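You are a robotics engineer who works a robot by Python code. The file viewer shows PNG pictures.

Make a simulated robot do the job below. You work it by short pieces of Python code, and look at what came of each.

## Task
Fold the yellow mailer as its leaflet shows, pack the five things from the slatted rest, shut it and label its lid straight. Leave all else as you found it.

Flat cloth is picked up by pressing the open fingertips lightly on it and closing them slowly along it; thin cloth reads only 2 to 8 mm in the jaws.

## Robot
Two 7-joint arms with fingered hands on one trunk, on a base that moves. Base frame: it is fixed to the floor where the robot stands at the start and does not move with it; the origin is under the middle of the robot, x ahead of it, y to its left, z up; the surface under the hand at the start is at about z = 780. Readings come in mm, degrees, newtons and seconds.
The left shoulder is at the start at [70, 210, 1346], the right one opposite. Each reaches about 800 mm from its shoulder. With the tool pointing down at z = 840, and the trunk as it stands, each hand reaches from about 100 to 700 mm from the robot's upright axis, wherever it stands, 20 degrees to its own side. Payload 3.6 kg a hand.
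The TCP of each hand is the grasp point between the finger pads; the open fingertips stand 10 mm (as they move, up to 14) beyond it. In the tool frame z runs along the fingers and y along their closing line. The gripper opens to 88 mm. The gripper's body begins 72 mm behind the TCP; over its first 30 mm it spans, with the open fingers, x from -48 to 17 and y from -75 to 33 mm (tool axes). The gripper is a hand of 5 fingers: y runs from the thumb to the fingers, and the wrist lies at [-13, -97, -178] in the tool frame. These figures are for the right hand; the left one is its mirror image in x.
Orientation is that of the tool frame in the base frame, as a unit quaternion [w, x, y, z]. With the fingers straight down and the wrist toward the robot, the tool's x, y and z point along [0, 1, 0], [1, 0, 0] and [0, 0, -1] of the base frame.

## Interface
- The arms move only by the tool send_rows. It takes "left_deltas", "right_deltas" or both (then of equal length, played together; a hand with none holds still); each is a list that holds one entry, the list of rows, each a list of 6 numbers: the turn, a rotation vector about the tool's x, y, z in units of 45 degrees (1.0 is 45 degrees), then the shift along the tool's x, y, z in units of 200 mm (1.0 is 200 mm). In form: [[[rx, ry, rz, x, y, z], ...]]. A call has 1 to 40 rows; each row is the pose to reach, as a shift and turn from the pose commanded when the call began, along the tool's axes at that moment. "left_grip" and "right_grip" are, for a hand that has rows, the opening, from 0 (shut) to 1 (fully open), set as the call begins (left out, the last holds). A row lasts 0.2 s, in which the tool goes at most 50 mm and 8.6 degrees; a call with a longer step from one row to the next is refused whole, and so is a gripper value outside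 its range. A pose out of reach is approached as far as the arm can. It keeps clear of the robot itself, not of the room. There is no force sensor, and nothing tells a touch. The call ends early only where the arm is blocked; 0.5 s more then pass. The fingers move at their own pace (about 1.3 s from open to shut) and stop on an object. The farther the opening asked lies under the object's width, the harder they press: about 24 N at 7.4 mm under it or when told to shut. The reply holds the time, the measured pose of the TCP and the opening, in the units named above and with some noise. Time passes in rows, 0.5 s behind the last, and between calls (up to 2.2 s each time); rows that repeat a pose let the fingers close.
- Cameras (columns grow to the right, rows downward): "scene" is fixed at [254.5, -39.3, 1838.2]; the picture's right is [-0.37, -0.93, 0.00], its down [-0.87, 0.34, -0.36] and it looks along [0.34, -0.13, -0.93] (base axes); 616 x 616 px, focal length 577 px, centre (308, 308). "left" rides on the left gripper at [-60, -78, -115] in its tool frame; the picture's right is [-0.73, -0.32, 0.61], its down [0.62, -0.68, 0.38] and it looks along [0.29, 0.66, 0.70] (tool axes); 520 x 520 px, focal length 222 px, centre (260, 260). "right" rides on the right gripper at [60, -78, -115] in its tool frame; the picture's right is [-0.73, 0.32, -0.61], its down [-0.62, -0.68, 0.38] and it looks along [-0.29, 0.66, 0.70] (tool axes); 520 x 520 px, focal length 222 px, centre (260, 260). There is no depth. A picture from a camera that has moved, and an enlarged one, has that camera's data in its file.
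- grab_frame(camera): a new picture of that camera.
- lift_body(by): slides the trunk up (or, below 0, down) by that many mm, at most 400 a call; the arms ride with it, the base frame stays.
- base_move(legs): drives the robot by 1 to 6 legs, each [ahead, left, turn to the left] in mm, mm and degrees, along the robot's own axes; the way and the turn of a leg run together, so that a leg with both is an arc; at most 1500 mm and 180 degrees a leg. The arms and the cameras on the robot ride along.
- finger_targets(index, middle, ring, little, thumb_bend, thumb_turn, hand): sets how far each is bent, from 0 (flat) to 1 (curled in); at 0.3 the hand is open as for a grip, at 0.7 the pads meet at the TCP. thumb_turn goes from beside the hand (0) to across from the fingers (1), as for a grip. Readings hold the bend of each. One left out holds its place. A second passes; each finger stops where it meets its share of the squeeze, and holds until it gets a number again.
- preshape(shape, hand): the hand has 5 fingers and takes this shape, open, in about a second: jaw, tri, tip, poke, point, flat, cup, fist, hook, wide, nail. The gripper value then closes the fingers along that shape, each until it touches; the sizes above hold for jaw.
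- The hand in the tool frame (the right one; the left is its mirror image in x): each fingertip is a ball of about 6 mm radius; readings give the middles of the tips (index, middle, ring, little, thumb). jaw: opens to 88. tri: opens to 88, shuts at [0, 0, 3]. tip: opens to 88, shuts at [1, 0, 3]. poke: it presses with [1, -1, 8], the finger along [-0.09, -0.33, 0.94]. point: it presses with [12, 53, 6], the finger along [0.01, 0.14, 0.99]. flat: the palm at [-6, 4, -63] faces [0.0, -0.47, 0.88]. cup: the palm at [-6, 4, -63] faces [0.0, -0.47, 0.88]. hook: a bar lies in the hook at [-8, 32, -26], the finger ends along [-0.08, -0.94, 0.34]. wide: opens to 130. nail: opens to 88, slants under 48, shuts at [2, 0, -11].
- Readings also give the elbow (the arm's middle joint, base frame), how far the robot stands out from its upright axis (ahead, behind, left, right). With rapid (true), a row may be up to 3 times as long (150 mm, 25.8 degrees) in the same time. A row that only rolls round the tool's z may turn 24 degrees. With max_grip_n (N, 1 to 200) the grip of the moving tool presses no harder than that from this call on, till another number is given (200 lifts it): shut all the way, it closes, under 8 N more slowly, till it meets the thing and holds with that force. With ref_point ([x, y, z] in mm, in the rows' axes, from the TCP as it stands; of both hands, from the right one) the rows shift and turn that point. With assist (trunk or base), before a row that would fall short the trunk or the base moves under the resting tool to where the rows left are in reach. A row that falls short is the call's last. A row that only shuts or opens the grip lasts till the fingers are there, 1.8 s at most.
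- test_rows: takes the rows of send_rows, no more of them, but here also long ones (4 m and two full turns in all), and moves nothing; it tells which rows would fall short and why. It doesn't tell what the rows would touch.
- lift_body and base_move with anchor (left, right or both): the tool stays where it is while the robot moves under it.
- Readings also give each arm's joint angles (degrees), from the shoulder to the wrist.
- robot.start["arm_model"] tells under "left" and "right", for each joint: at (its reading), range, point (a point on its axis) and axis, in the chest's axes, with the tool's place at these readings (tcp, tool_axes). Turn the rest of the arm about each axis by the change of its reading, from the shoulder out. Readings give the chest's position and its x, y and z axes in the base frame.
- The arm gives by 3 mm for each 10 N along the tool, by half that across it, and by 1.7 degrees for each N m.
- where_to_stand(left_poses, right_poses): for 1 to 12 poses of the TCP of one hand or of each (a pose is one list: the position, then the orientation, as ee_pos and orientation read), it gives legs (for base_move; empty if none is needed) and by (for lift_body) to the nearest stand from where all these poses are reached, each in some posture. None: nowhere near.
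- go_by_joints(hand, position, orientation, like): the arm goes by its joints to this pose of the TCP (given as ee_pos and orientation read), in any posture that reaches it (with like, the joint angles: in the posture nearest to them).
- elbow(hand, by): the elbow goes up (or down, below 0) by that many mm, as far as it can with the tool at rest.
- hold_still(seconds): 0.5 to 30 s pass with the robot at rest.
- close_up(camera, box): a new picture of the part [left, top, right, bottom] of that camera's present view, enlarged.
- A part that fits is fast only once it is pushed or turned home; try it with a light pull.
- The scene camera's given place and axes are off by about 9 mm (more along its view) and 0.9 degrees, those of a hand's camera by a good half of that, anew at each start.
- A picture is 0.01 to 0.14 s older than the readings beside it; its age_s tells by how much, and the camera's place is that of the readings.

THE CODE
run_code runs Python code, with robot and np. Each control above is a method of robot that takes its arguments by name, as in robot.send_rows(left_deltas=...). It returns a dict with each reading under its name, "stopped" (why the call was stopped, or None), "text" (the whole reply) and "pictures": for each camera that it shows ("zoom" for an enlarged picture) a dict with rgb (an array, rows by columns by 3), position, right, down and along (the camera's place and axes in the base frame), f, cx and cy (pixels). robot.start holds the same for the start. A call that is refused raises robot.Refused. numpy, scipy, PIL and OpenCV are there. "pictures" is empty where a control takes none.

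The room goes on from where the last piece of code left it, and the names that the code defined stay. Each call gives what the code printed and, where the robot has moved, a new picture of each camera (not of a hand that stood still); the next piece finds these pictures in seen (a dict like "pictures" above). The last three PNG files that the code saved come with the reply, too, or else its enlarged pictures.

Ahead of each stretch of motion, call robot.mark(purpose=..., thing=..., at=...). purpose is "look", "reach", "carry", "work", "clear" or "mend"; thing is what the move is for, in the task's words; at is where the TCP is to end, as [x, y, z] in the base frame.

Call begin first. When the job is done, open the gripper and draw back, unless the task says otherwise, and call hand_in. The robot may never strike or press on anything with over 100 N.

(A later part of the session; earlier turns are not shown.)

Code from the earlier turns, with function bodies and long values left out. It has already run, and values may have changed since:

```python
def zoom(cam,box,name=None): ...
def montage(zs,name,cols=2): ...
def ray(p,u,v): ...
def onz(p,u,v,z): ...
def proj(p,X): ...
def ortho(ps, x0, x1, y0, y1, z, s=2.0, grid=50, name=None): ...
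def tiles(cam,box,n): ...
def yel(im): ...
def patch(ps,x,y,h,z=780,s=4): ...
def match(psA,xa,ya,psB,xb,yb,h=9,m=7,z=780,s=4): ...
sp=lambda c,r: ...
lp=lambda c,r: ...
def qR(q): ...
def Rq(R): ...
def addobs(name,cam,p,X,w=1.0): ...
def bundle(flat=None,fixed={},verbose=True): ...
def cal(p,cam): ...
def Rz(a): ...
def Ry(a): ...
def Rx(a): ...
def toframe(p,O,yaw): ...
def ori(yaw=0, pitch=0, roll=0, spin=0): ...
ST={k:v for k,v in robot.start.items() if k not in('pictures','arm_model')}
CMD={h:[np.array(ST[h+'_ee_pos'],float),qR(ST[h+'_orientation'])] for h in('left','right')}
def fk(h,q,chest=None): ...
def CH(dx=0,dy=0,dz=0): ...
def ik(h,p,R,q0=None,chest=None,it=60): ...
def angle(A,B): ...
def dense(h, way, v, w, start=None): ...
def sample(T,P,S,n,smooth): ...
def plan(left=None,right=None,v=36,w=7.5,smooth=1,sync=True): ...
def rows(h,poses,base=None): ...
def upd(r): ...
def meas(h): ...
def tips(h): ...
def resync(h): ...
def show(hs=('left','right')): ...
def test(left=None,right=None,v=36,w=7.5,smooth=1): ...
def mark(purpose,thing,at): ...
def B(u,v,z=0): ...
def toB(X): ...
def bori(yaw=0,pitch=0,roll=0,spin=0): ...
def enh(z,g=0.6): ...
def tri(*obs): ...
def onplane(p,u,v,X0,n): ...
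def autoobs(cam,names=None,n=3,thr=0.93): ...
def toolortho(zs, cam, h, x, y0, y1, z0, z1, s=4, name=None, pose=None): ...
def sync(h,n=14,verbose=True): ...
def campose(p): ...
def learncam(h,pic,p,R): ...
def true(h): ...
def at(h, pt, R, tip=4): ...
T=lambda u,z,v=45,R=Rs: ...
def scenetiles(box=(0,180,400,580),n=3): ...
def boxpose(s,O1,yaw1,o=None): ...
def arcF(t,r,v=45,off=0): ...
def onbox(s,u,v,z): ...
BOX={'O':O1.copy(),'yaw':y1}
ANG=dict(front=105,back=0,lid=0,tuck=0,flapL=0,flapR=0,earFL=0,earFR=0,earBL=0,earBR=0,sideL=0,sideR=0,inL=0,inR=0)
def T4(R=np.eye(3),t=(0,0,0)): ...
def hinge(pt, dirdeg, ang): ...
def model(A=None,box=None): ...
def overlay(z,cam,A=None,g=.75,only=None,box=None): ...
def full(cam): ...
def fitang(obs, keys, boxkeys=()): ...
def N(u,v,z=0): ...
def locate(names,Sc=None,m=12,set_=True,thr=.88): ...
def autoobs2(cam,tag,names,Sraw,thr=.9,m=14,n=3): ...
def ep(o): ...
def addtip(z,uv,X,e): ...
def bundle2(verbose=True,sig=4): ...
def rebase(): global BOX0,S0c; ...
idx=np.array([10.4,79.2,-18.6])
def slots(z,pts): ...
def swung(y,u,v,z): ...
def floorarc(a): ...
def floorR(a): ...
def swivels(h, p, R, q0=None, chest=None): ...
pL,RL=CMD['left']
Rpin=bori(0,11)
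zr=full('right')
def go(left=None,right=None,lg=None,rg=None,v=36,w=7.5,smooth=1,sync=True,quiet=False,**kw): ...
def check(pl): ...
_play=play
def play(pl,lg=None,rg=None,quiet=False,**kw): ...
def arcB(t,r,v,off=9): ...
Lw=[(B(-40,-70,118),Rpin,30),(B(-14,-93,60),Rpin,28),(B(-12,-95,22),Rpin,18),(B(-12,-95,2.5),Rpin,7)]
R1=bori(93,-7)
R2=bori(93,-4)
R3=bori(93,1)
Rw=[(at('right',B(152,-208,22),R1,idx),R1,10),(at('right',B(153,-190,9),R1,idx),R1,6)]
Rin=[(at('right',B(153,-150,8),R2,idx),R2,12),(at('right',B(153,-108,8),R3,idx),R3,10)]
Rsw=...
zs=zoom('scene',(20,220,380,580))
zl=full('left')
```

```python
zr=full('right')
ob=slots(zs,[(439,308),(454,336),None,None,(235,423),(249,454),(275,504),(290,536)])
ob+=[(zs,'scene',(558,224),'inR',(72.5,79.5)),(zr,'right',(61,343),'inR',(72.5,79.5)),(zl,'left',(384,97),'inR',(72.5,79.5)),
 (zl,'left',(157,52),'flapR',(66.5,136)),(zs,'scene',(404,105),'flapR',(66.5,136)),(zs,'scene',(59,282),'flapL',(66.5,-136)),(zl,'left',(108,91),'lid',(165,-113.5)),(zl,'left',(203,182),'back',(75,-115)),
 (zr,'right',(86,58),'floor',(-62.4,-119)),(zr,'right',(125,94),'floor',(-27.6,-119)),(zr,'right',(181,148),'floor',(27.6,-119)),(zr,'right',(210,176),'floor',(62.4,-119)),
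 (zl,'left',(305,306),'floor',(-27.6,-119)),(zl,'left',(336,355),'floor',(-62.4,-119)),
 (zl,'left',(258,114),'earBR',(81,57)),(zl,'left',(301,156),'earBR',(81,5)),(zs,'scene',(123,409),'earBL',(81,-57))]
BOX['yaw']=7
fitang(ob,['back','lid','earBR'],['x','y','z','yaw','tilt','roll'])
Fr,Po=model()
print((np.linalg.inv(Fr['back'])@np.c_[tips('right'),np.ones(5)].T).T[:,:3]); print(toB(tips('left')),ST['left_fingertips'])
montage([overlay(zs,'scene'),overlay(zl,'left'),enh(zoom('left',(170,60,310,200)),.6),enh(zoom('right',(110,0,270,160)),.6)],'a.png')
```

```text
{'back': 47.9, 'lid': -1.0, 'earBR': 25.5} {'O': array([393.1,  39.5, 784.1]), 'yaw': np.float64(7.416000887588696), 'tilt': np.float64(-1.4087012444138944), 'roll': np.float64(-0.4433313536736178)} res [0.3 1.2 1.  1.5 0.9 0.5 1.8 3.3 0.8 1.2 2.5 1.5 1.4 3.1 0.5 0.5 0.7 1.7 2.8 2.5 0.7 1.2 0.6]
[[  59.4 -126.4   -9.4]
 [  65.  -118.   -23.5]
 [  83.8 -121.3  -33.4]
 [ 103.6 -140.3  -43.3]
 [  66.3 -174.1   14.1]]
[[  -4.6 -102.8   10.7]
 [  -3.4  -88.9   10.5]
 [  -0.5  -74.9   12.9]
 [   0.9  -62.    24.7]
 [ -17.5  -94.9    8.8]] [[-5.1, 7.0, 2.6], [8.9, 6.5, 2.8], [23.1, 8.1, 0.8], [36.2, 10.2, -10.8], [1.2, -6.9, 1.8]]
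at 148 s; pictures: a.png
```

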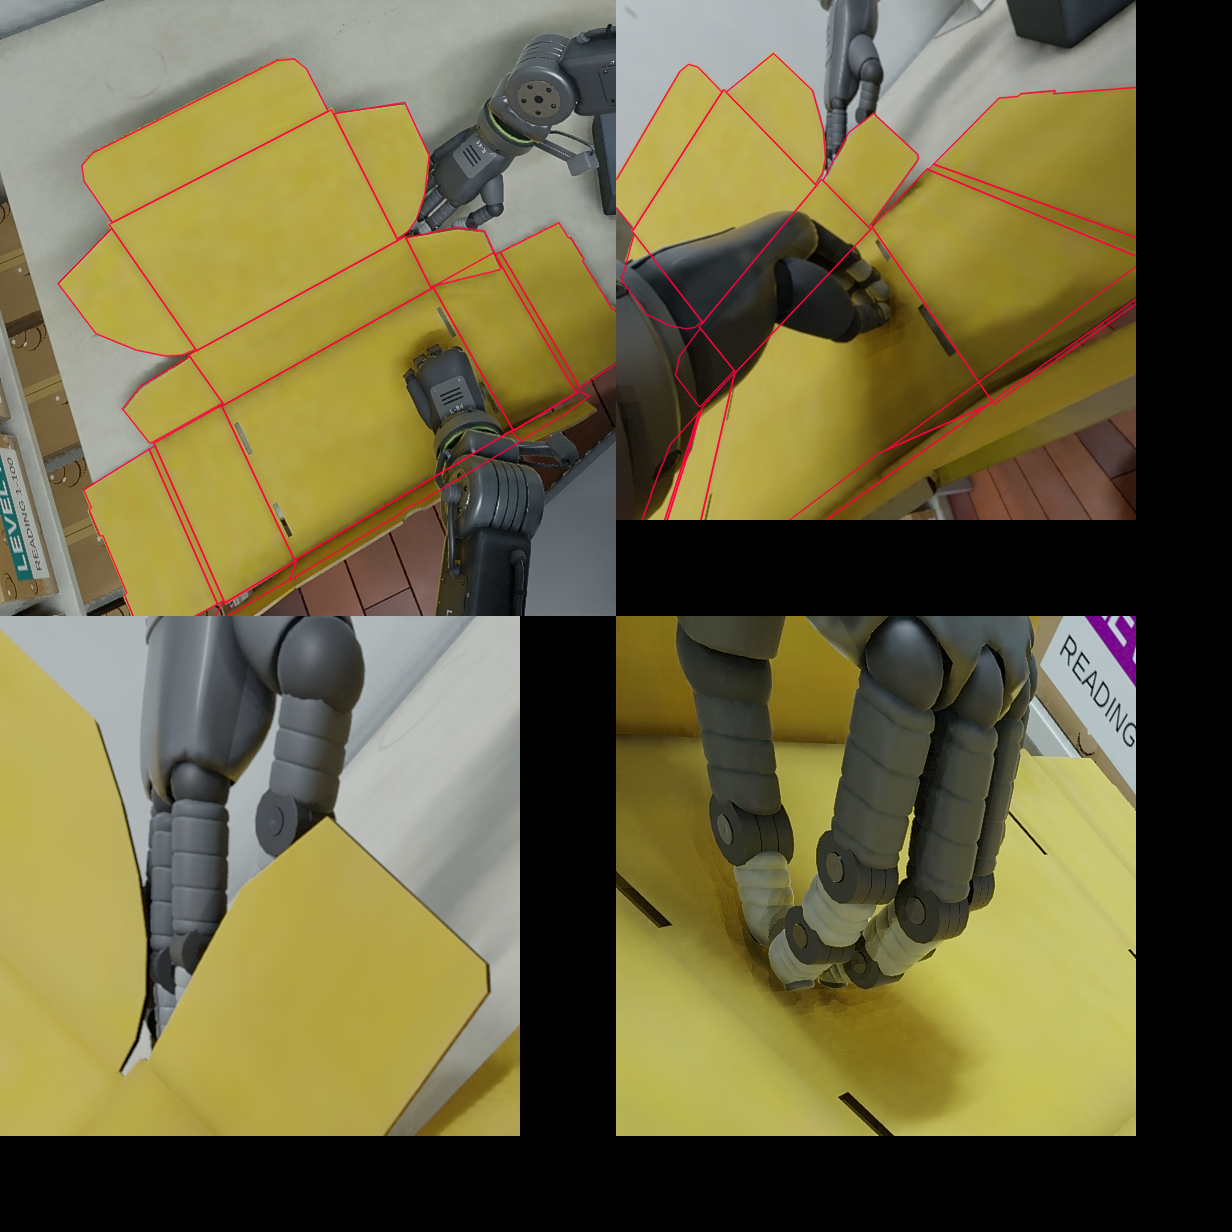

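```python
BOX.update(tilt=0,roll=0); BOX['O'][2]=782.4
Rsw=[(at('right',arcB(t,r_,v_),bori(y,p),idx),bori(y,p),10) for t,r_,v_,y,p in((62,63,-121,97,0),(75,66,-113,100,-2),(88,67,-108,102,-4),(100,67,-108,103,-4))]
mark('work','yellow mailer back wall',Rsw[-1][0])
go(right=Rsw); show(['left']); print(toB(tips('right')),ST['right_fingertips'])
ANG.update(back=95,lid=0,earBR=15)
zs=zoom('scene',(20,220,380,580)); zl=full('left'); zr=full('right')
montage([overlay(zs,'scene'),overlay(zl,'left'),overlay(zr,'right')],'a.png')
```

```text
right at [ 529.7 -129.6  835.4] err [ 3.3 -1.  -0.5] 0.7 deg w 37.2 q [ 60.  26. -92.  77.  92. -46. -51.] elbow [ 465. -458. 1129.]
t 149.8 chest [65.0, -253.4, 1275.1]
left at [393.  -57.1 794.7] err [-1.4  2.3  9.8] 0.5 deg w 4.1 q [ -8.  29. -43. 113. -16. -47.  43.] elbow [ 10.  89. 998.]
t 149.8 chest [65.0, -253.4, 1275.1]
[[  93.5 -112.3   61.8]
 [ 103.9  -98.9   59.9]
 [ 122.   -98.1   67.7]
 [ 144.8 -113.    78.1]
 [  83.6 -155.4   87.8]] [[4.1, 74.9, -13.9], [-8.9, 85.9, -12.7], [-26.8, 82.3, -20.2], [-45.9, 62.2, -29.2], [22.9, 33.2, -37.2]]
at 150 s; pictures: scene, right, a.png
```

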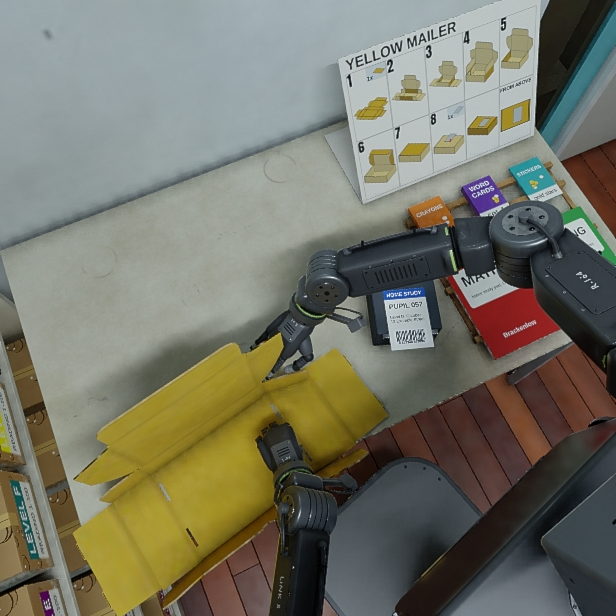

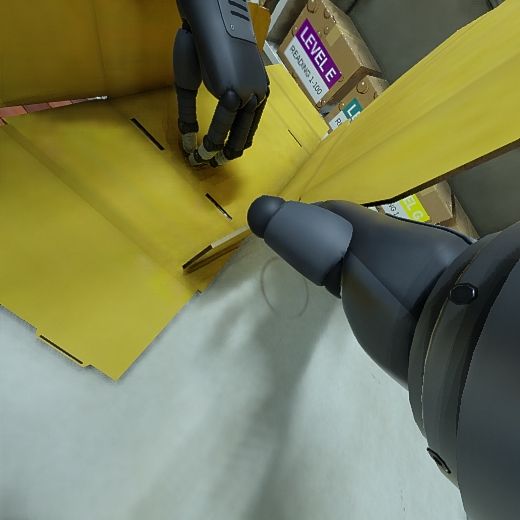

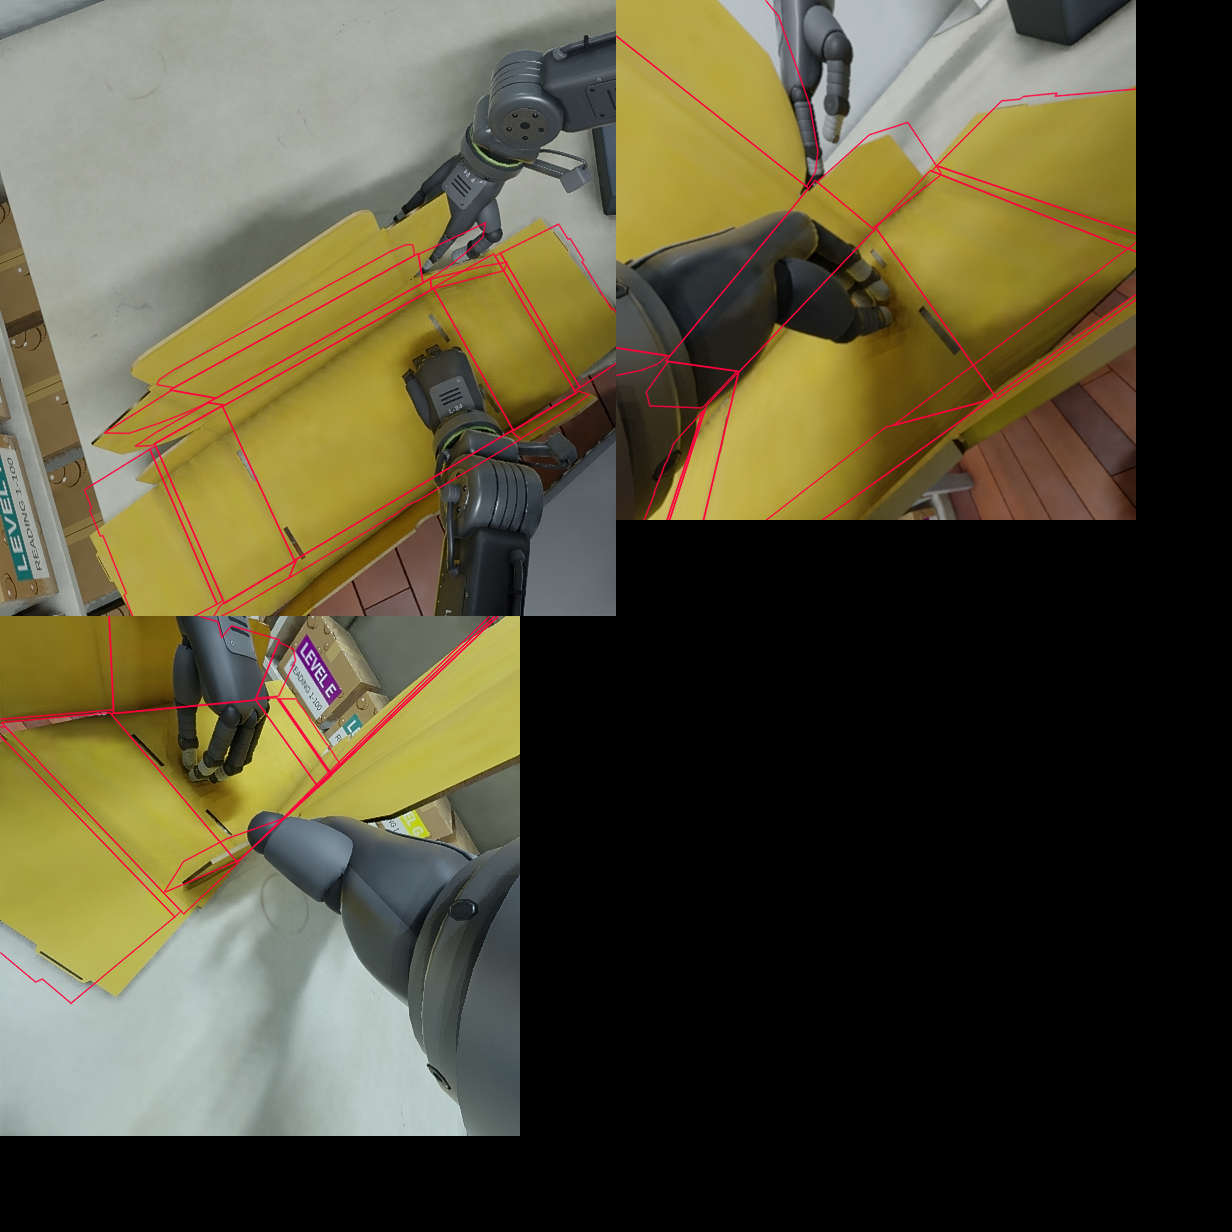

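```python
ob=slots(zs,[(431,315),(448,342),None,None,(238,453),(255,481),(286,528),(303,559)])
ob+=[(zs,'scene',(539,219),'inR',(72.5,79.5)),(zr,'right',(118,379),'inR',(72.5,79.5)),(zl,'left',(979-616,114),'inR',(72.5,79.5)),
 (zs,'scene',(445,195),'flapR',(66.5,136)),(zs,'scene',(93,445),'flapL',(66.5,-136)),(zl,'left',(801-616,195),'back',(75,-115)),
 (zr,'right',(132,119),'floor',(-62.4,-119)),(zr,'right',(164,150),'floor',(-27.6,-119)),(zr,'right',(207,194),'floor',(27.6,-119)),(zr,'right',(231,218),'floor',(62.4,-119)),
 (zl,'left',(921-616,309),'floor',(-27.6,-119)),(zl,'left',(957-616,352),'floor',(-62.4,-119)),
 (zl,'left',(889-616,136),'earBR',(81,57)),(zr,'right',(184,266),'earBR',(81,5)),(zs,'scene',(136,482),'earBL',(81,-57))]
BOX['yaw']=12; ANG['back']=88
fitang(ob,['back','lid','earBR'],['x','y','z','yaw','tilt','roll'])
Fr,Po=model()
print((np.linalg.inv(Fr['back'])@np.c_[tips('right'),np.ones(5)].T).T[:,:3]); print(toB(tips('left')))
print(Po['floor'].round().tolist())
montage([overlay(zs,'scene'),overlay(zl,'left'),enh(zoom('left',(150,100,270,220)),.6),enh(zoom('right',(170,150,330,310)),.6)],'a.png')
```

```text
{'back': 88.7, 'lid': -3.6, 'earBR': 18.9} {'O': array([378.7,  41.9, 782.4]), 'yaw': np.float64(13.75764080919495), 'tilt': np.float64(0.3868737060586128), 'roll': np.float64(-0.026570382245078565)} res [1.1 1.  0.8 1.7 1.  1.4 1.1 1.6 2.4 3.1 3.2 3.1 1.1 0.5 0.7 2.3 1.  1.  1.1 2.5 0.5]
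[[  62.6 -127.7   -7.2]
 [  61.  -115.5  -19. ]
 [  69.3 -116.7  -36.9]
 [  80.3 -134.1  -57.6]
 [  88.1 -169.4    8.2]]
[[  -3.7 -106.2   11.1]
 [  -0.8  -92.5   10.9]
 [   3.6  -79.    13.3]
 [   6.5  -66.3   25.2]
 [ -16.8  -95.7    7.1]]
[[326.0, -99.0, 783.0], [267.0, 143.0, 783.0], [432.0, 183.0, 782.0], [491.0, -59.0, 782.0]]
at 150 s; pictures: a.png
```

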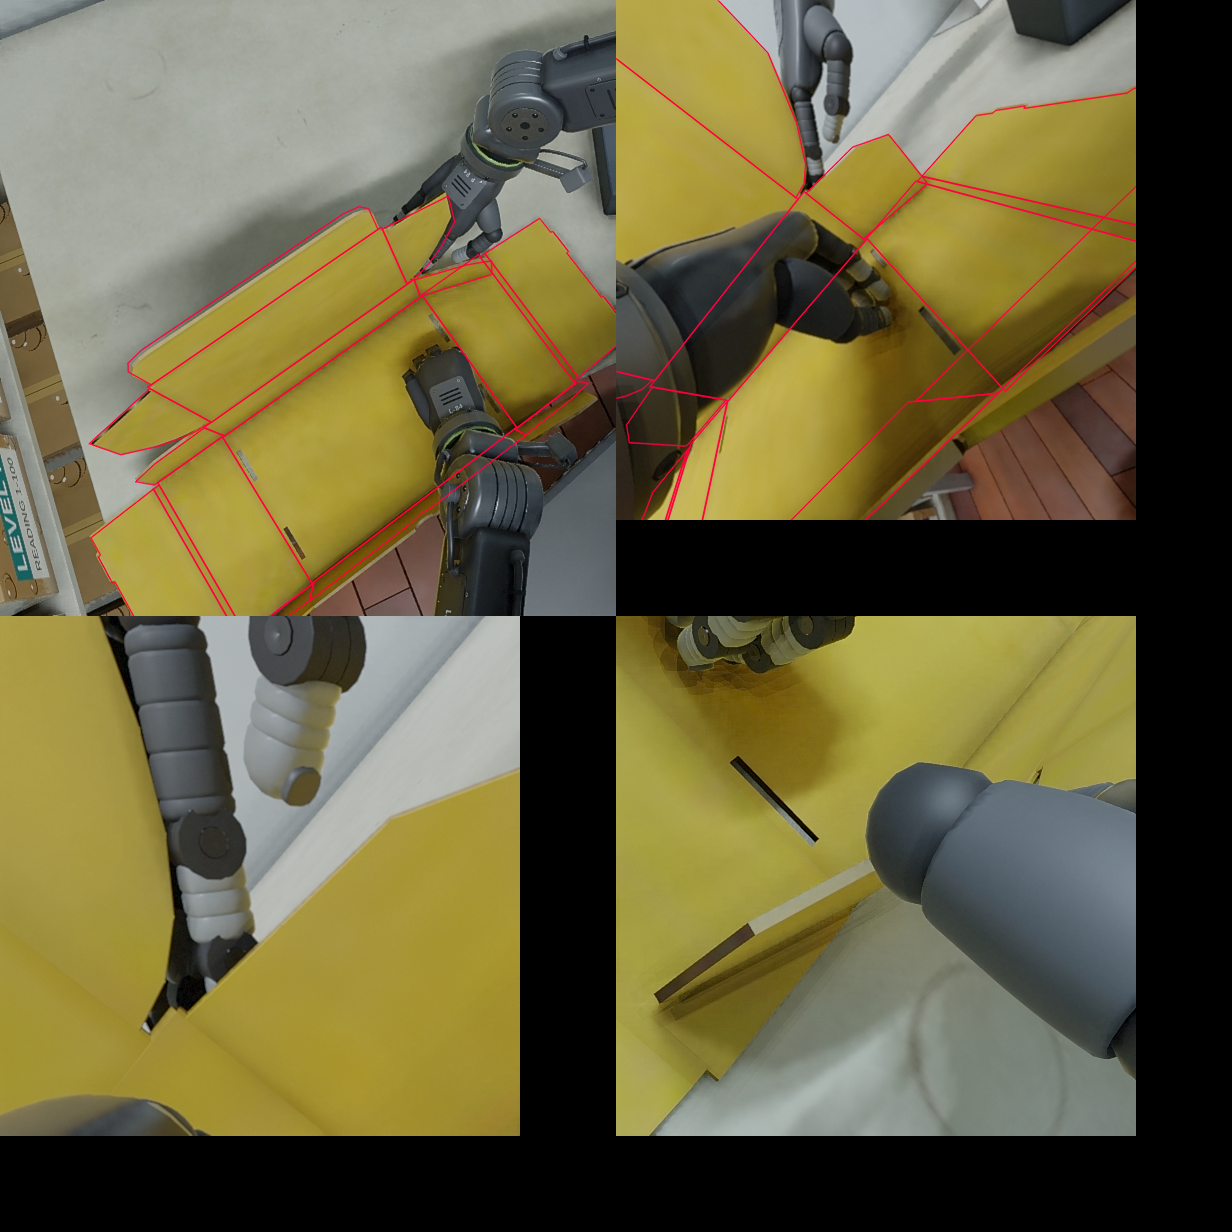

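```python
BOX.update(tilt=0,roll=0); BOX['O'][2]=782.4
ctip=CMD['right'][1].T@(tips('right')[0]-CMD['right'][0]); print(ctip,toB(tips('right')[0]))
piv=tips('left')[4].copy(); piv[2]=782.4; gb=toB(piv)
def arcB2(y,t,r,v,off=7.2):
    t=np.radians(t); return swung(y,85+r*np.cos(t)+off*np.sin(t),v,-1+r*np.sin(t)-off*np.cos(t))
Rsw=[(at('right',arcB2(y,t,63,-126),ori(ya,-4),ctip),ori(ya,-4),9) for t,y,ya in((96,12.5,110.5),(104,10.5,111),(112,8.5,111))]
mark('work','yellow mailer back wall',Rsw[-1][0])
go(right=Rsw); show(['left']); print(ST['right_fingertips'])
BOX.update(O=swung(8.5,0,0,0),yaw=8.5); ANG.update(back=112,lid=0,earBR=5)
zs=zoom('scene',(20,256,380,616)); zl=full('left'); zr=full('right')
montage([overlay(zs,'scene'),overlay(zl,'left'),overlay(zr,'right')],'a.png')
```

```text
[  0.4  72.8 -13.4] [  94.  -127.6   61.8]
right at [ 504.7 -139.4  834.9] err [4.4 1.7 0.7] 2.1 deg w 39.5 q [ 60.  29. -94.  84.  89. -42. -44.] elbow [ 466. -474. 1133.]
t 151.5 chest [64.9, -251.5, 1275.2]
left at [392.7 -58.6 796. ] err [-1.7  0.8 11.1] 0.4 deg w 2.8 q [ -8.  29. -43. 113. -15. -47.  42.] elbow [ 10.  90. 998.]
t 151.5 chest [64.9, -251.5, 1275.2]
[[-2.8, 75.4, -14.6], [-11.6, 87.2, -14.4], [-26.8, 82.3, -20.2], [-45.9, 62.2, -29.2], [22.9, 33.2, -37.2]]
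at 151 s; pictures: scene, right, a.png
```

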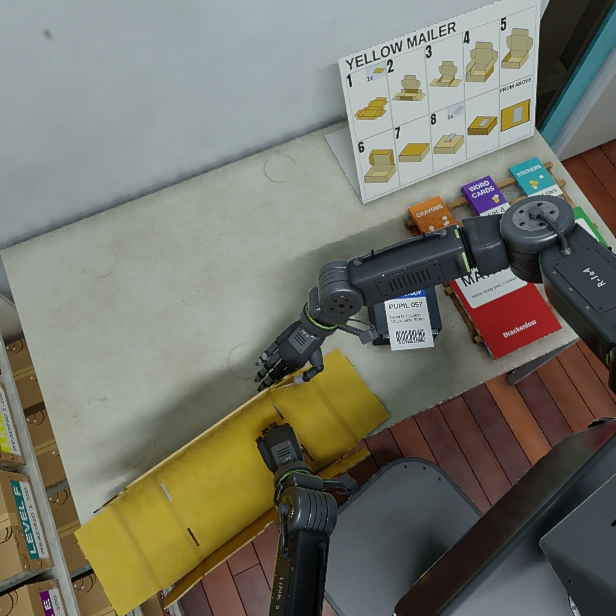

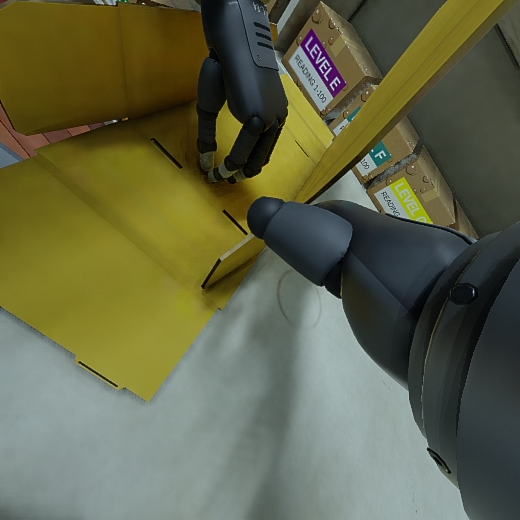

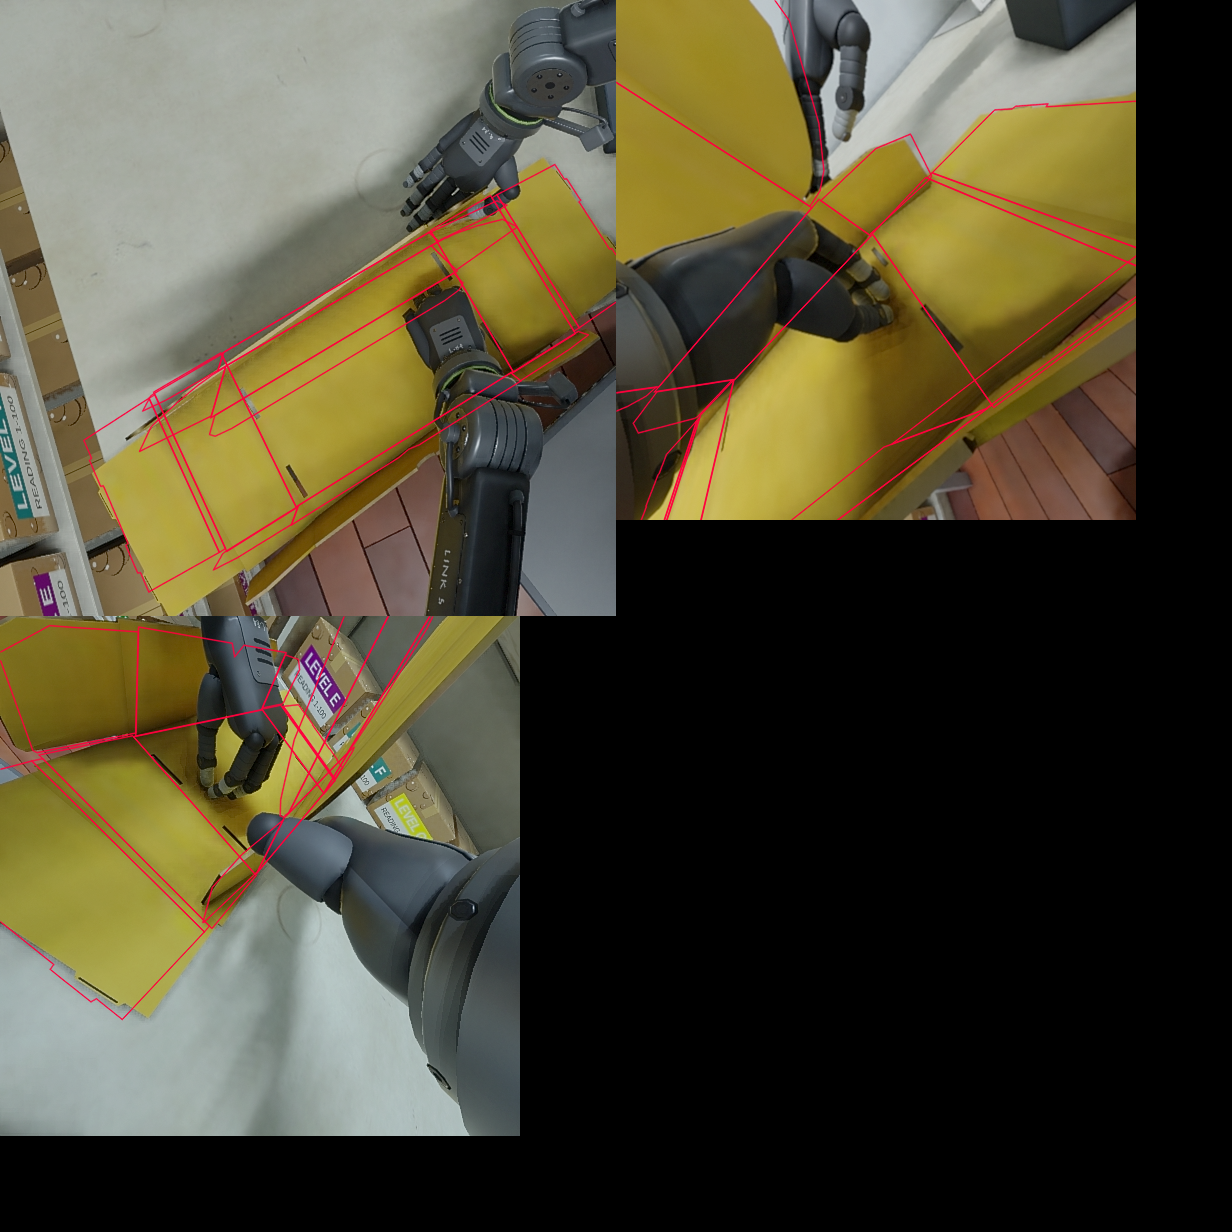

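```python
ob=slots(zs,[(432,254),(448,281),None,None,None,(257,420),(288,466),(305,497)])
ob+=[(zs,'scene',(541,158),'inR',(72.5,79.5)),(zr,'right',(147,401),'inR',(72.5,79.5)),
 (zs,'scene',(126,440),'flapL',(66.5,-136)),(zr,'right',(300,201),'back',(75,-115)),
 (zr,'right',(152,139),'floor',(-62.4,-119)),(zr,'right',(183,168),'floor',(-27.6,-119)),(zr,'right',(224,211),'floor',(27.6,-119)),(zr,'right',(246,234),'floor',(62.4,-119)),
 (zl,'left',(923-616,306),'floor',(-27.6,-119)),(zl,'left',(960-616,350),'floor',(-62.4,-119)),
 (zl,'left',(903-616,140),'earBR',(81,57)),(zr,'right',(202,286),'earBR',(81,5)),(zr,'right',(218,260),'earBR',(81,57))]
BOX['yaw']=13; ANG['back']=99
fitang(ob,['back','lid','earBR'],['x','y','yaw'])
Fr,Po=model()
print((np.linalg.inv(Fr['back'])@np.c_[tips('right'),np.ones(5)].T).T[:,:3]); print(toB(tips('left')))
montage([overlay(zoom('scene',(220,310,360,450)),'scene'),overlay(zl,'left'),enh(zoom('left',(160,110,280,230)),.6),enh(zoom('right',(170,150,330,310)),.6)],'a.png')
```

```text
{'back': 102.8, 'lid': -2.2, 'earBR': 18.2} {'O': array([377.4,  40.7, 782.4]), 'yaw': np.float64(13.41491749890796), 'tilt': 0, 'roll': 0} res [1.  3.1 0.8 2.1 1.3 1.5 2.4 0.6 2.3 2.  2.9 1.9 2.9 4.6 4.1 2.8 3.4 0.4]
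[[  62.6 -128.7   -6.4]
 [  60.  -116.1  -13.7]
 [  62.6 -119.2  -30.2]
 [  68.  -136.7  -52.8]
 [  91.8 -171.7    9.2]]
[[  -2.1 -106.8   12.4]
 [   0.6  -93.1   12.1]
 [   5.1  -79.5   14.4]
 [   7.9  -66.8   26.2]
 [ -16.4  -98.3    8.9]]
at 151 s; pictures: a.png
```

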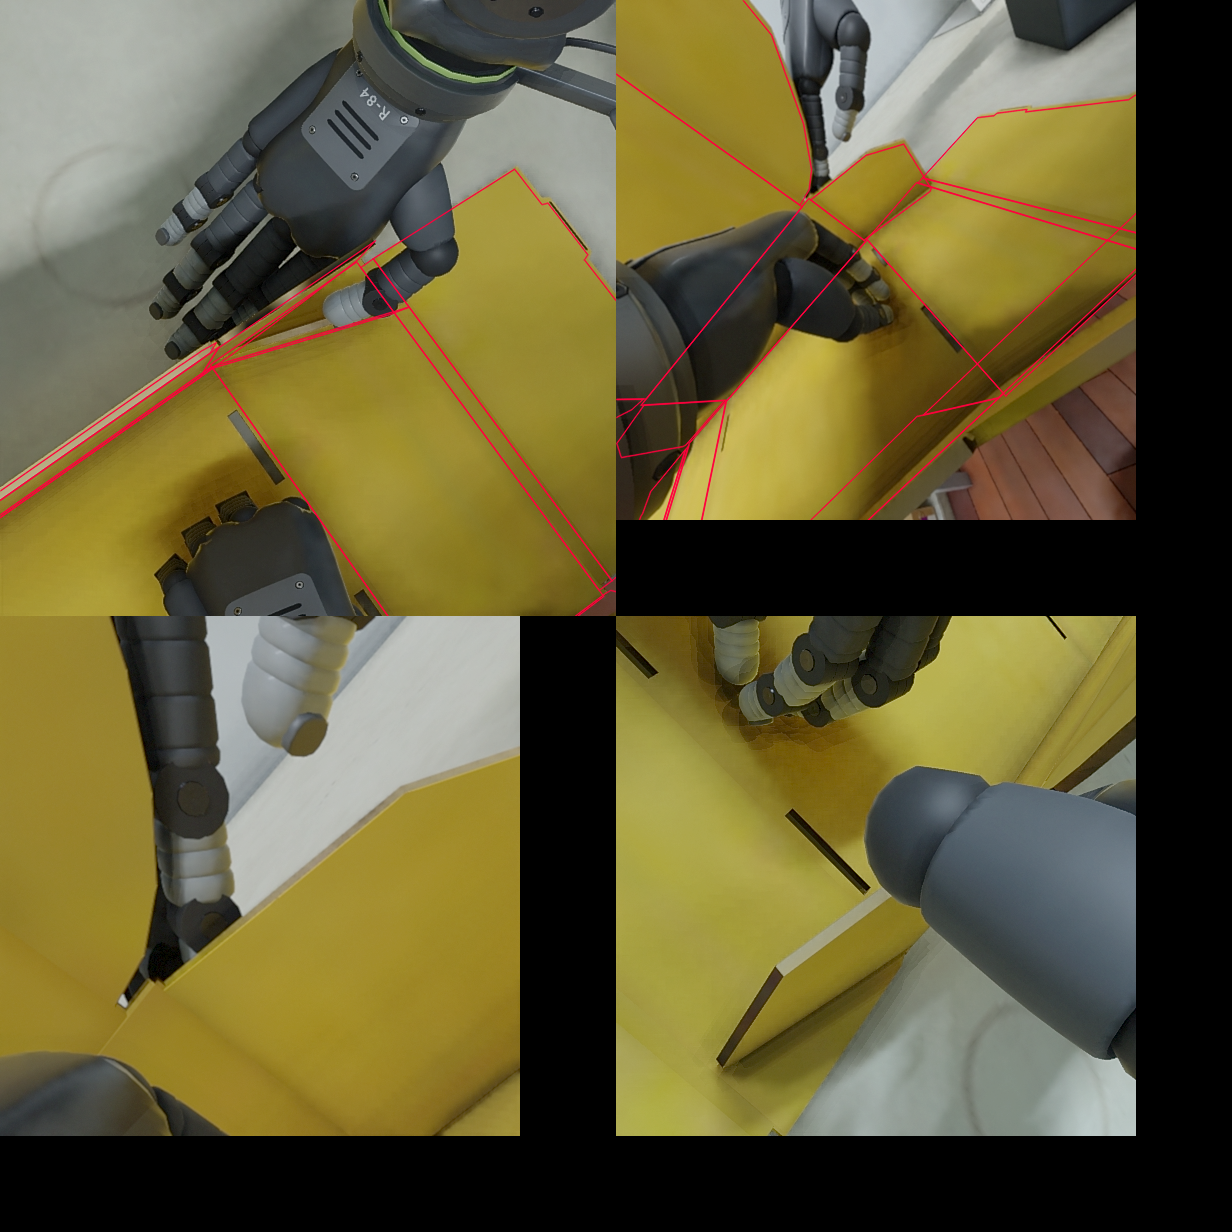

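```python
ctip=CMD['right'][1].T@(tips('right')[0]-CMD['right'][0]); print(ctip,toB(tips('right')[0]))
Rsw=[(at('right',arcB(t,r_,v_,7),ori(ya,-4),ctip),ori(ya,-4),7) for t,r_,v_,ya in((110,62.5,-124,113),(118,62,-121,115),(125,62,-120,116))]
mark('work','yellow mailer back wall',Rsw[-1][0])
go(right=Rsw); show(['left']); print(ST['right_fingertips'])
ANG.update(back=121,lid=0,earBR=10)
zs=zoom('scene',(20,256,380,616)); zl=full('left'); zr=full('right')
montage([overlay(zs,'scene'),overlay(zl,'left'),overlay(zr,'right')],'a.png')
```

```text
[-10.1  75.1 -15.9] [  77.4 -128.7   62.5]
right at [ 493.3 -138.7  834. ] err [10.2 -2.8  8.4] 4.3 deg w 40.0 q [ 59.  29. -94.  85.  91. -42. -50.] elbow [ 463. -478. 1125.]
t 152.8 chest [63.6, -257.7, 1274.8]
left at [392.8 -60.9 800.8] err [-1.6 -1.5 15.9] 0.6 deg w 3.1 q [ -8.  29. -43. 114. -15. -48.  42.] elbow [ 10.  90. 998.]
t 152.8 chest [63.6, -257.7, 1274.8]
[[-4.3, 72.4, -14.4], [-14.1, 87.3, -14.7], [-26.8, 82.3, -20.2], [-45.9, 62.2, -29.2], [22.9, 33.2, -37.2]]
at 153 s; pictures: scene, right, left, a.png
```

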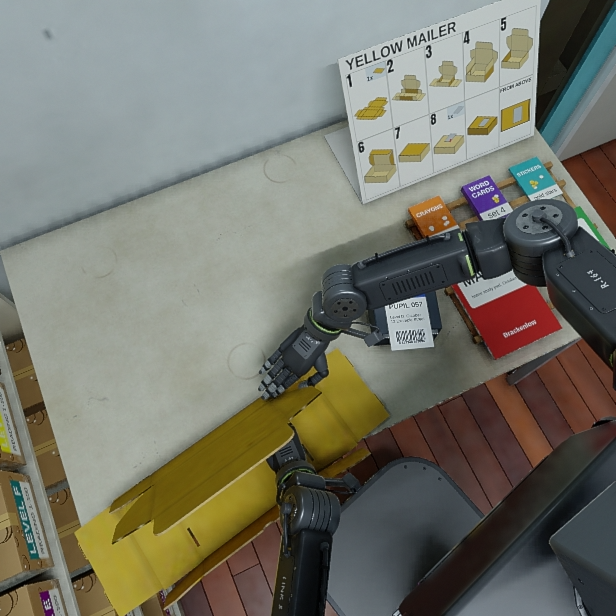

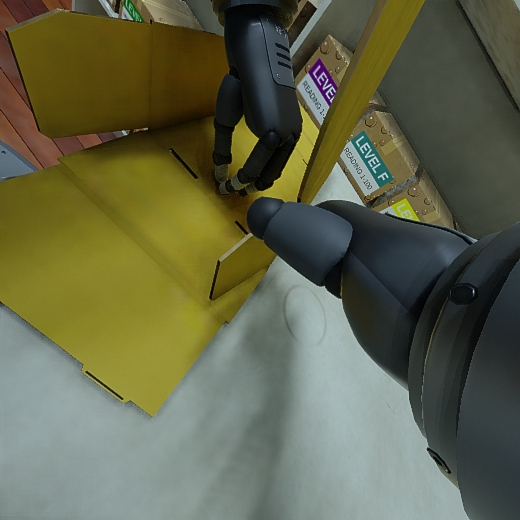

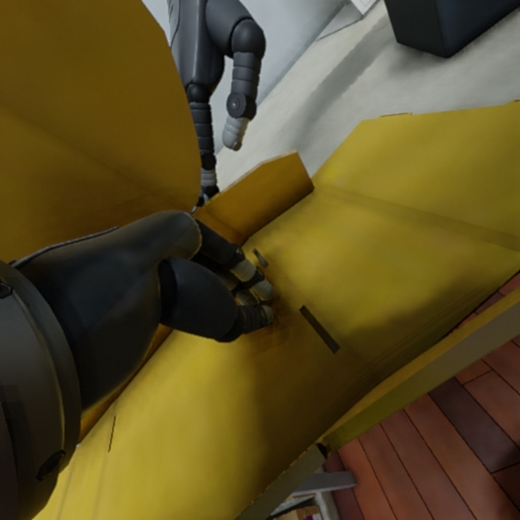

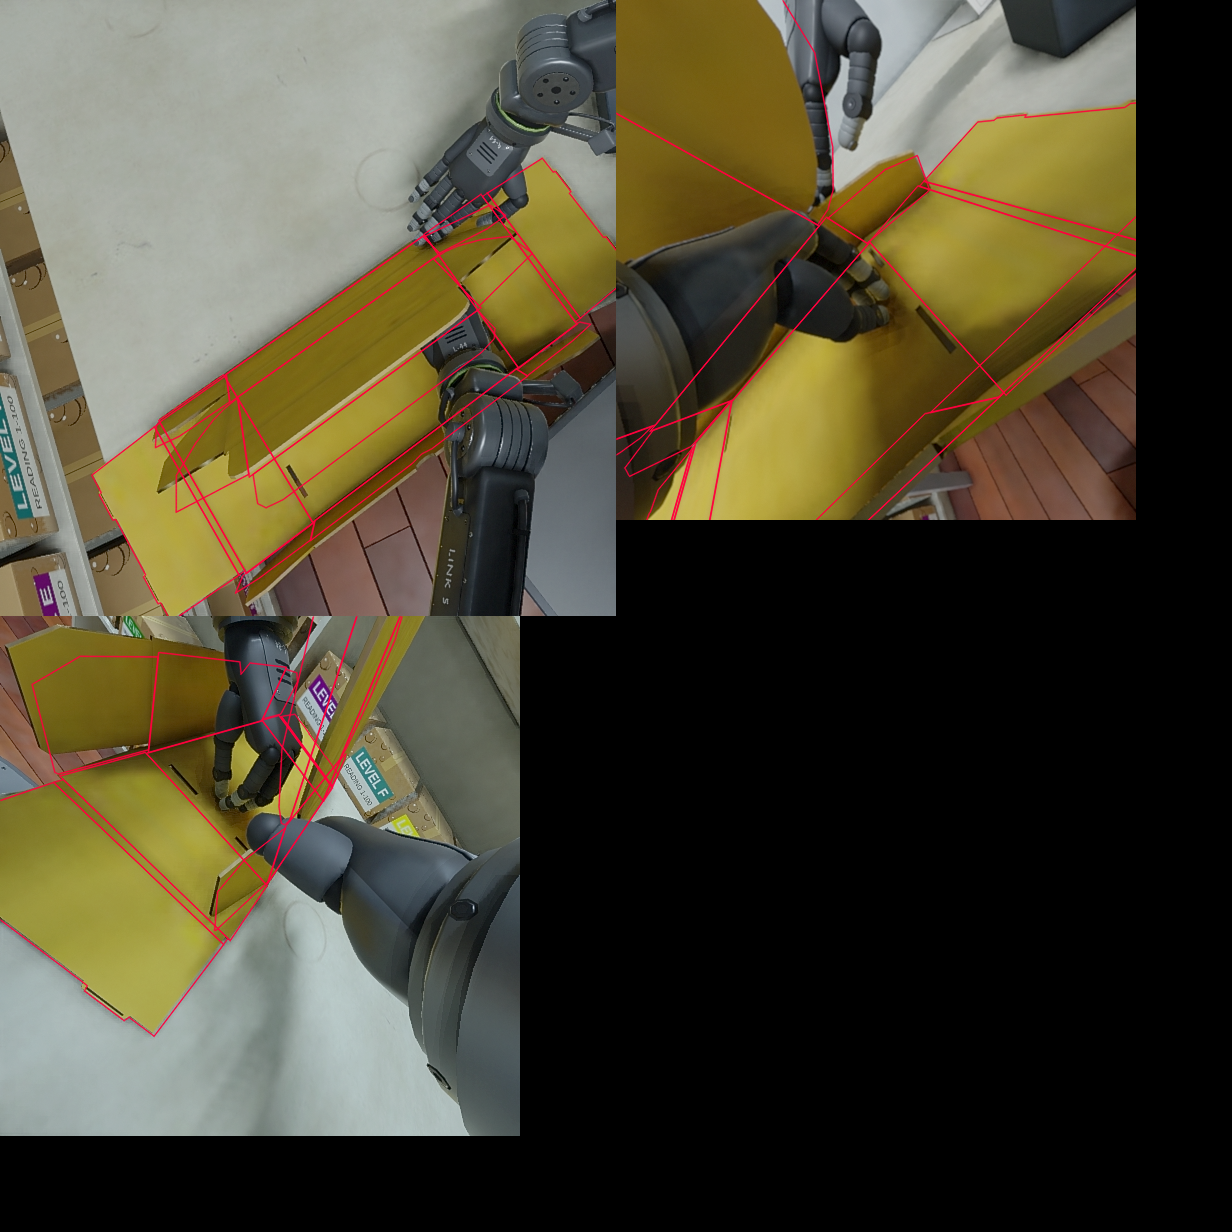

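```python
ctip=CMD['right'][1].T@(tips('right')[0]-CMD['right'][0]); tb=toB(tips('right')[0]); print(ctip,tb, np.degrees(np.arctan2(tb[2]+1,tb[0]-85))+np.degrees(np.arcsin(7/62)))
Rsw=[(at('right',arcB(t,r_,v_,7),ori(ya,-4),ctip),ori(ya,-4),6) for t,r_,v_,ya in((120,63,-124,116),(127,62,-122,116),(134,61,-121,116))]
pl=plan(right=Rsw); n=len(pl['right']); pL,RL=CMD['left']
pl['left']=[(pL+[0,0,min(6,3*(i+1))],RL) for i in range(n)]
check(pl); mark('work','yellow mailer back wall',Rsw[-1][0])
play(pl); print(ST['right_fingertips'],toB(tips('right')[:2]))
ANG.update(back=130,lid=0,earBR=8)
zs=zoom('scene',(20,256,380,616)); zl=full('left'); zr=full('right')
montage([overlay(zs,'scene'),overlay(zl,'left'),overlay(zr,'right')],'a.png')
```

```text
[-16.4  63.8 -25.6] [  63.6 -129.    64.3] 114.61601185050196
right at [ 472.  -133.8  815.2] err [ 6.3 -1.9  6.1] 3.1 deg w 40.8 q [ 57.  28. -95.  85.  89. -41. -50.] elbow [ 456. -471. 1119.]
left at [392.6 -61.8 795. ] err [-1.8 -2.4  4.1] 0.8 deg w 3.1 q [ -9.  29. -42. 113. -16. -46.  44.] elbow [  7.  83. 998.]
t 154.7 chest [64.9, -256.4, 1275.2]
[[-0.2, 80.8, -19.2], [-11.4, 87.7, -14.3], [-26.8, 82.3, -20.2], [-45.9, 62.2, -29.2], [22.9, 33.2, -37.2]] [[  36.3 -111.9   50.1]
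 [  46.  -103.2   45.1]]
at 155 s; pictures: scene, right, left, a.png
```

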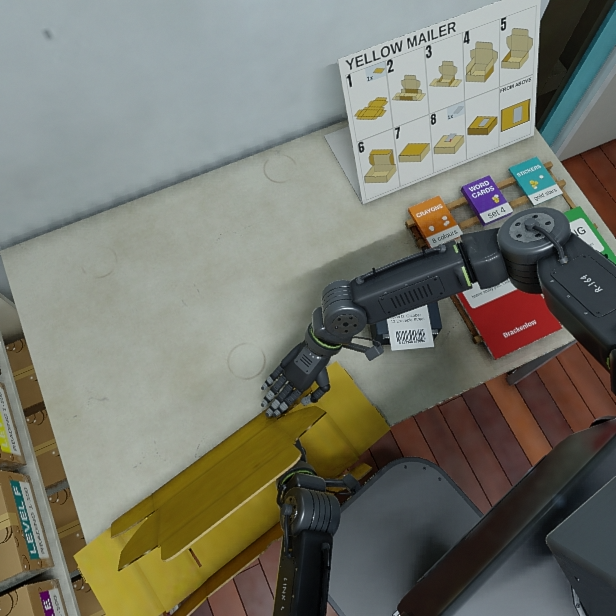

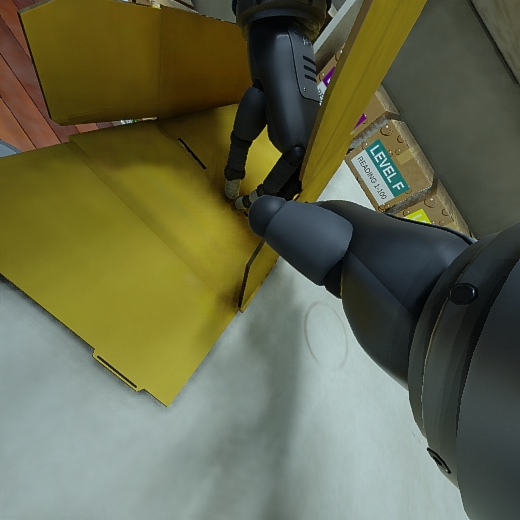

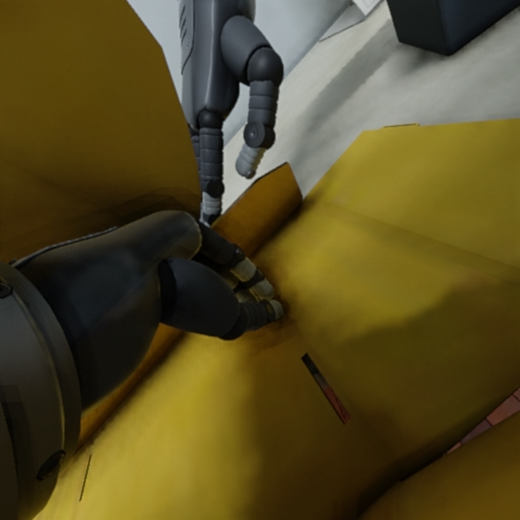

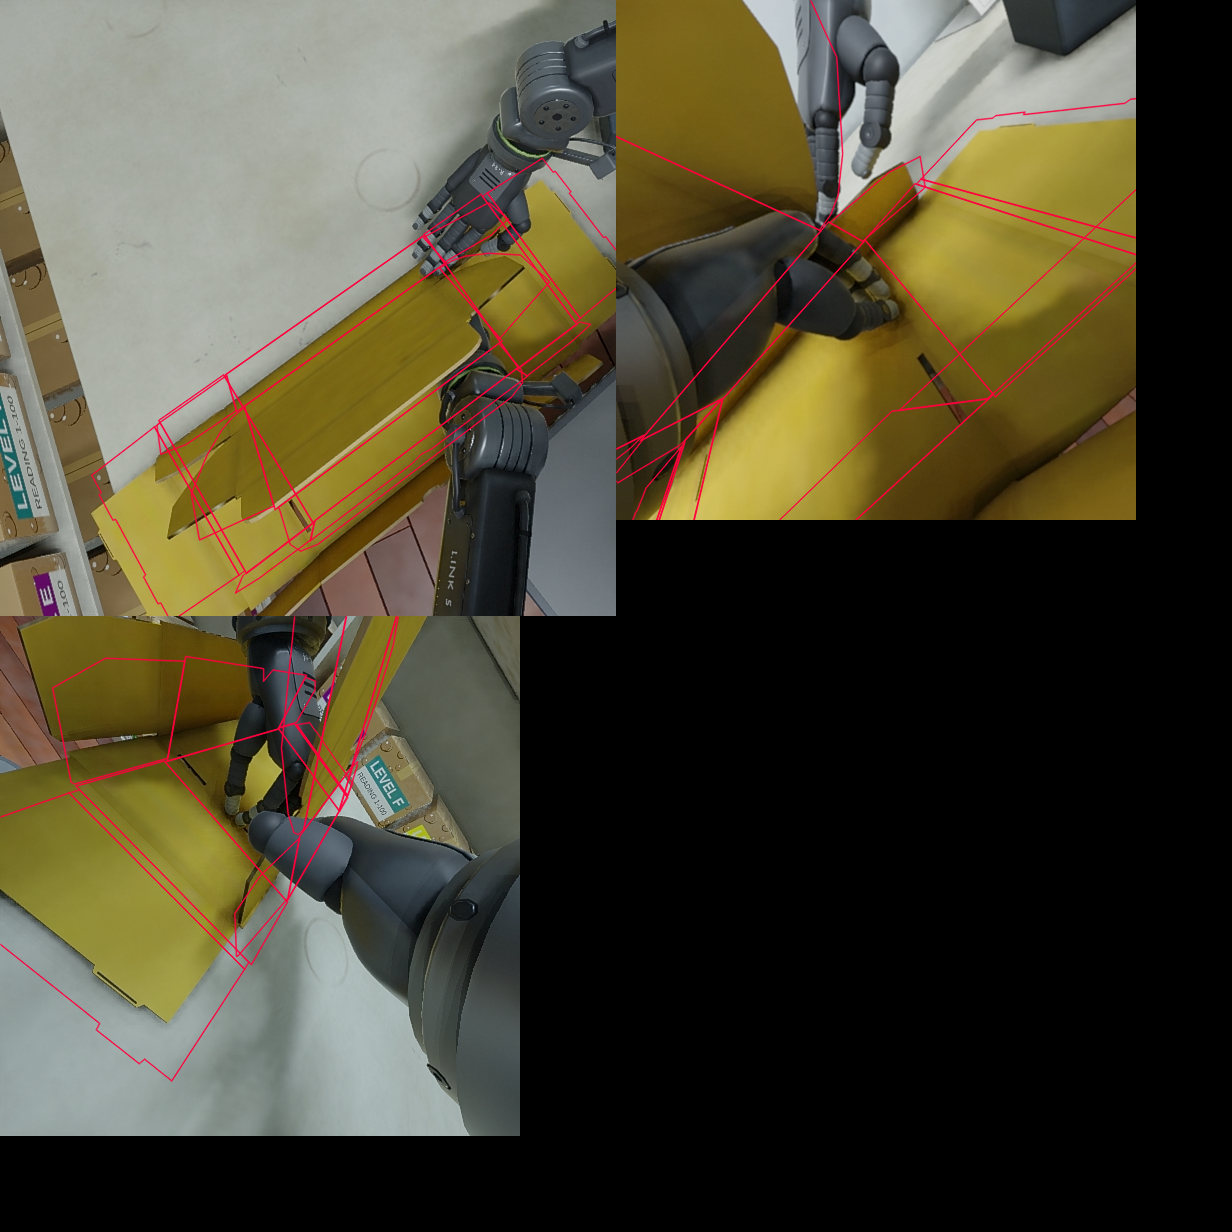

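```python
ob=[(zs,'scene',(539,181),'inR',(72.5,79.5)),(zr,'right',(166,405),'inR',(72.5,79.5)),(zs,'scene',(93,513),'inL',(72.5,-79.5)),(zl,'left',(363,131),'inR',(72.5,79.5)),
 (zs,'scene',(168,538),'flapL',(66.5,-136)),(zs,'scene',(523,271),'flapR',(66.5,136)),(zs,'scene',(158,480),'earBL',(81,-57)),
 (zr,'right',(178,138),'floor',(-62.4,-119)),(zr,'right',(205,168),'floor',(-27.6,-119)),
 (zl,'left',(305,355),'floor',(-27.6,-119)),(zl,'left',(347,422),'floor',(-62.4,-119)),(zs,'scene',(290,501),'floor',(-27.6,119)),(zs,'scene',(309,531),'floor',(-62.4,119)),
 (zl,'left',(289,162),'earBR',(81,57)),(zr,'right',(240,311),'earBR',(81,5)),(zr,'right',(246,265),'earBR',(81,57))]
BOX['O'][0]-=20; ANG['back']=122
fitang(ob,['back','lid','earBR'],['x','y','yaw'])
Fr,Po=model()
print((np.linalg.inv(Fr['back'])@np.c_[tips('right'),np.ones(5)].T).T[:,:3]); print(toB(tips('left')))
p,R=meas('left'); kn=np.array([p+R@k for k in([0,35,-70],[10,43,-50],[10,47,-33],[13,-15,-130])]); print(toB(kn),(np.linalg.inv(Fr['lid'])@np.c_[kn,np.ones(4)].T).T[:,:3])
montage([overlay(zs,'scene'),overlay(zl,'left'),enh(zoom('left',(120,130,280,290)),.5),enh(zoom('right',(220,80,380,240)),.5)],'a.png')
```

```text
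{'back': 120.9, 'lid': -6.6, 'earBR': 2.4} {'O': array([349.2,  48.6, 782.4]), 'yaw': np.float64(14.430109251757262), 'tilt': 0, 'roll': 0} res [3.5 2.8 1.  1.8 1.5 3.1 3.8 2.5 2.6 2.6 1.7 0.5 0.8 1.  2.1 1.5]
[[  56.1 -127.2   -3.9]
 [  46.7 -118.6   -9.8]
 [  43.7 -121.1  -26.7]
 [  40.4 -137.4  -50.6]
 [  79.9 -177.7   -1.1]]
[[  20.4 -124.4   11.5]
 [  23.3 -110.7   11.1]
 [  27.2  -97.3   13.7]
 [  30.7  -84.3   24.9]
 [   6.5 -119.7    8.8]]
[[  34.3 -121.9   88.2]
 [  48.1 -115.2   70.1]
 [  55.2 -117.    54.3]
 [ -21.9  -94.4  136.8]] [[  26.8 -121.9    1.4]
 [   4.6 -115.2   -3.8]
 [ -12.8 -117.    -3.8]
 [  94.1  -94.4   32.5]]
at 155 s; pictures: a.png
```

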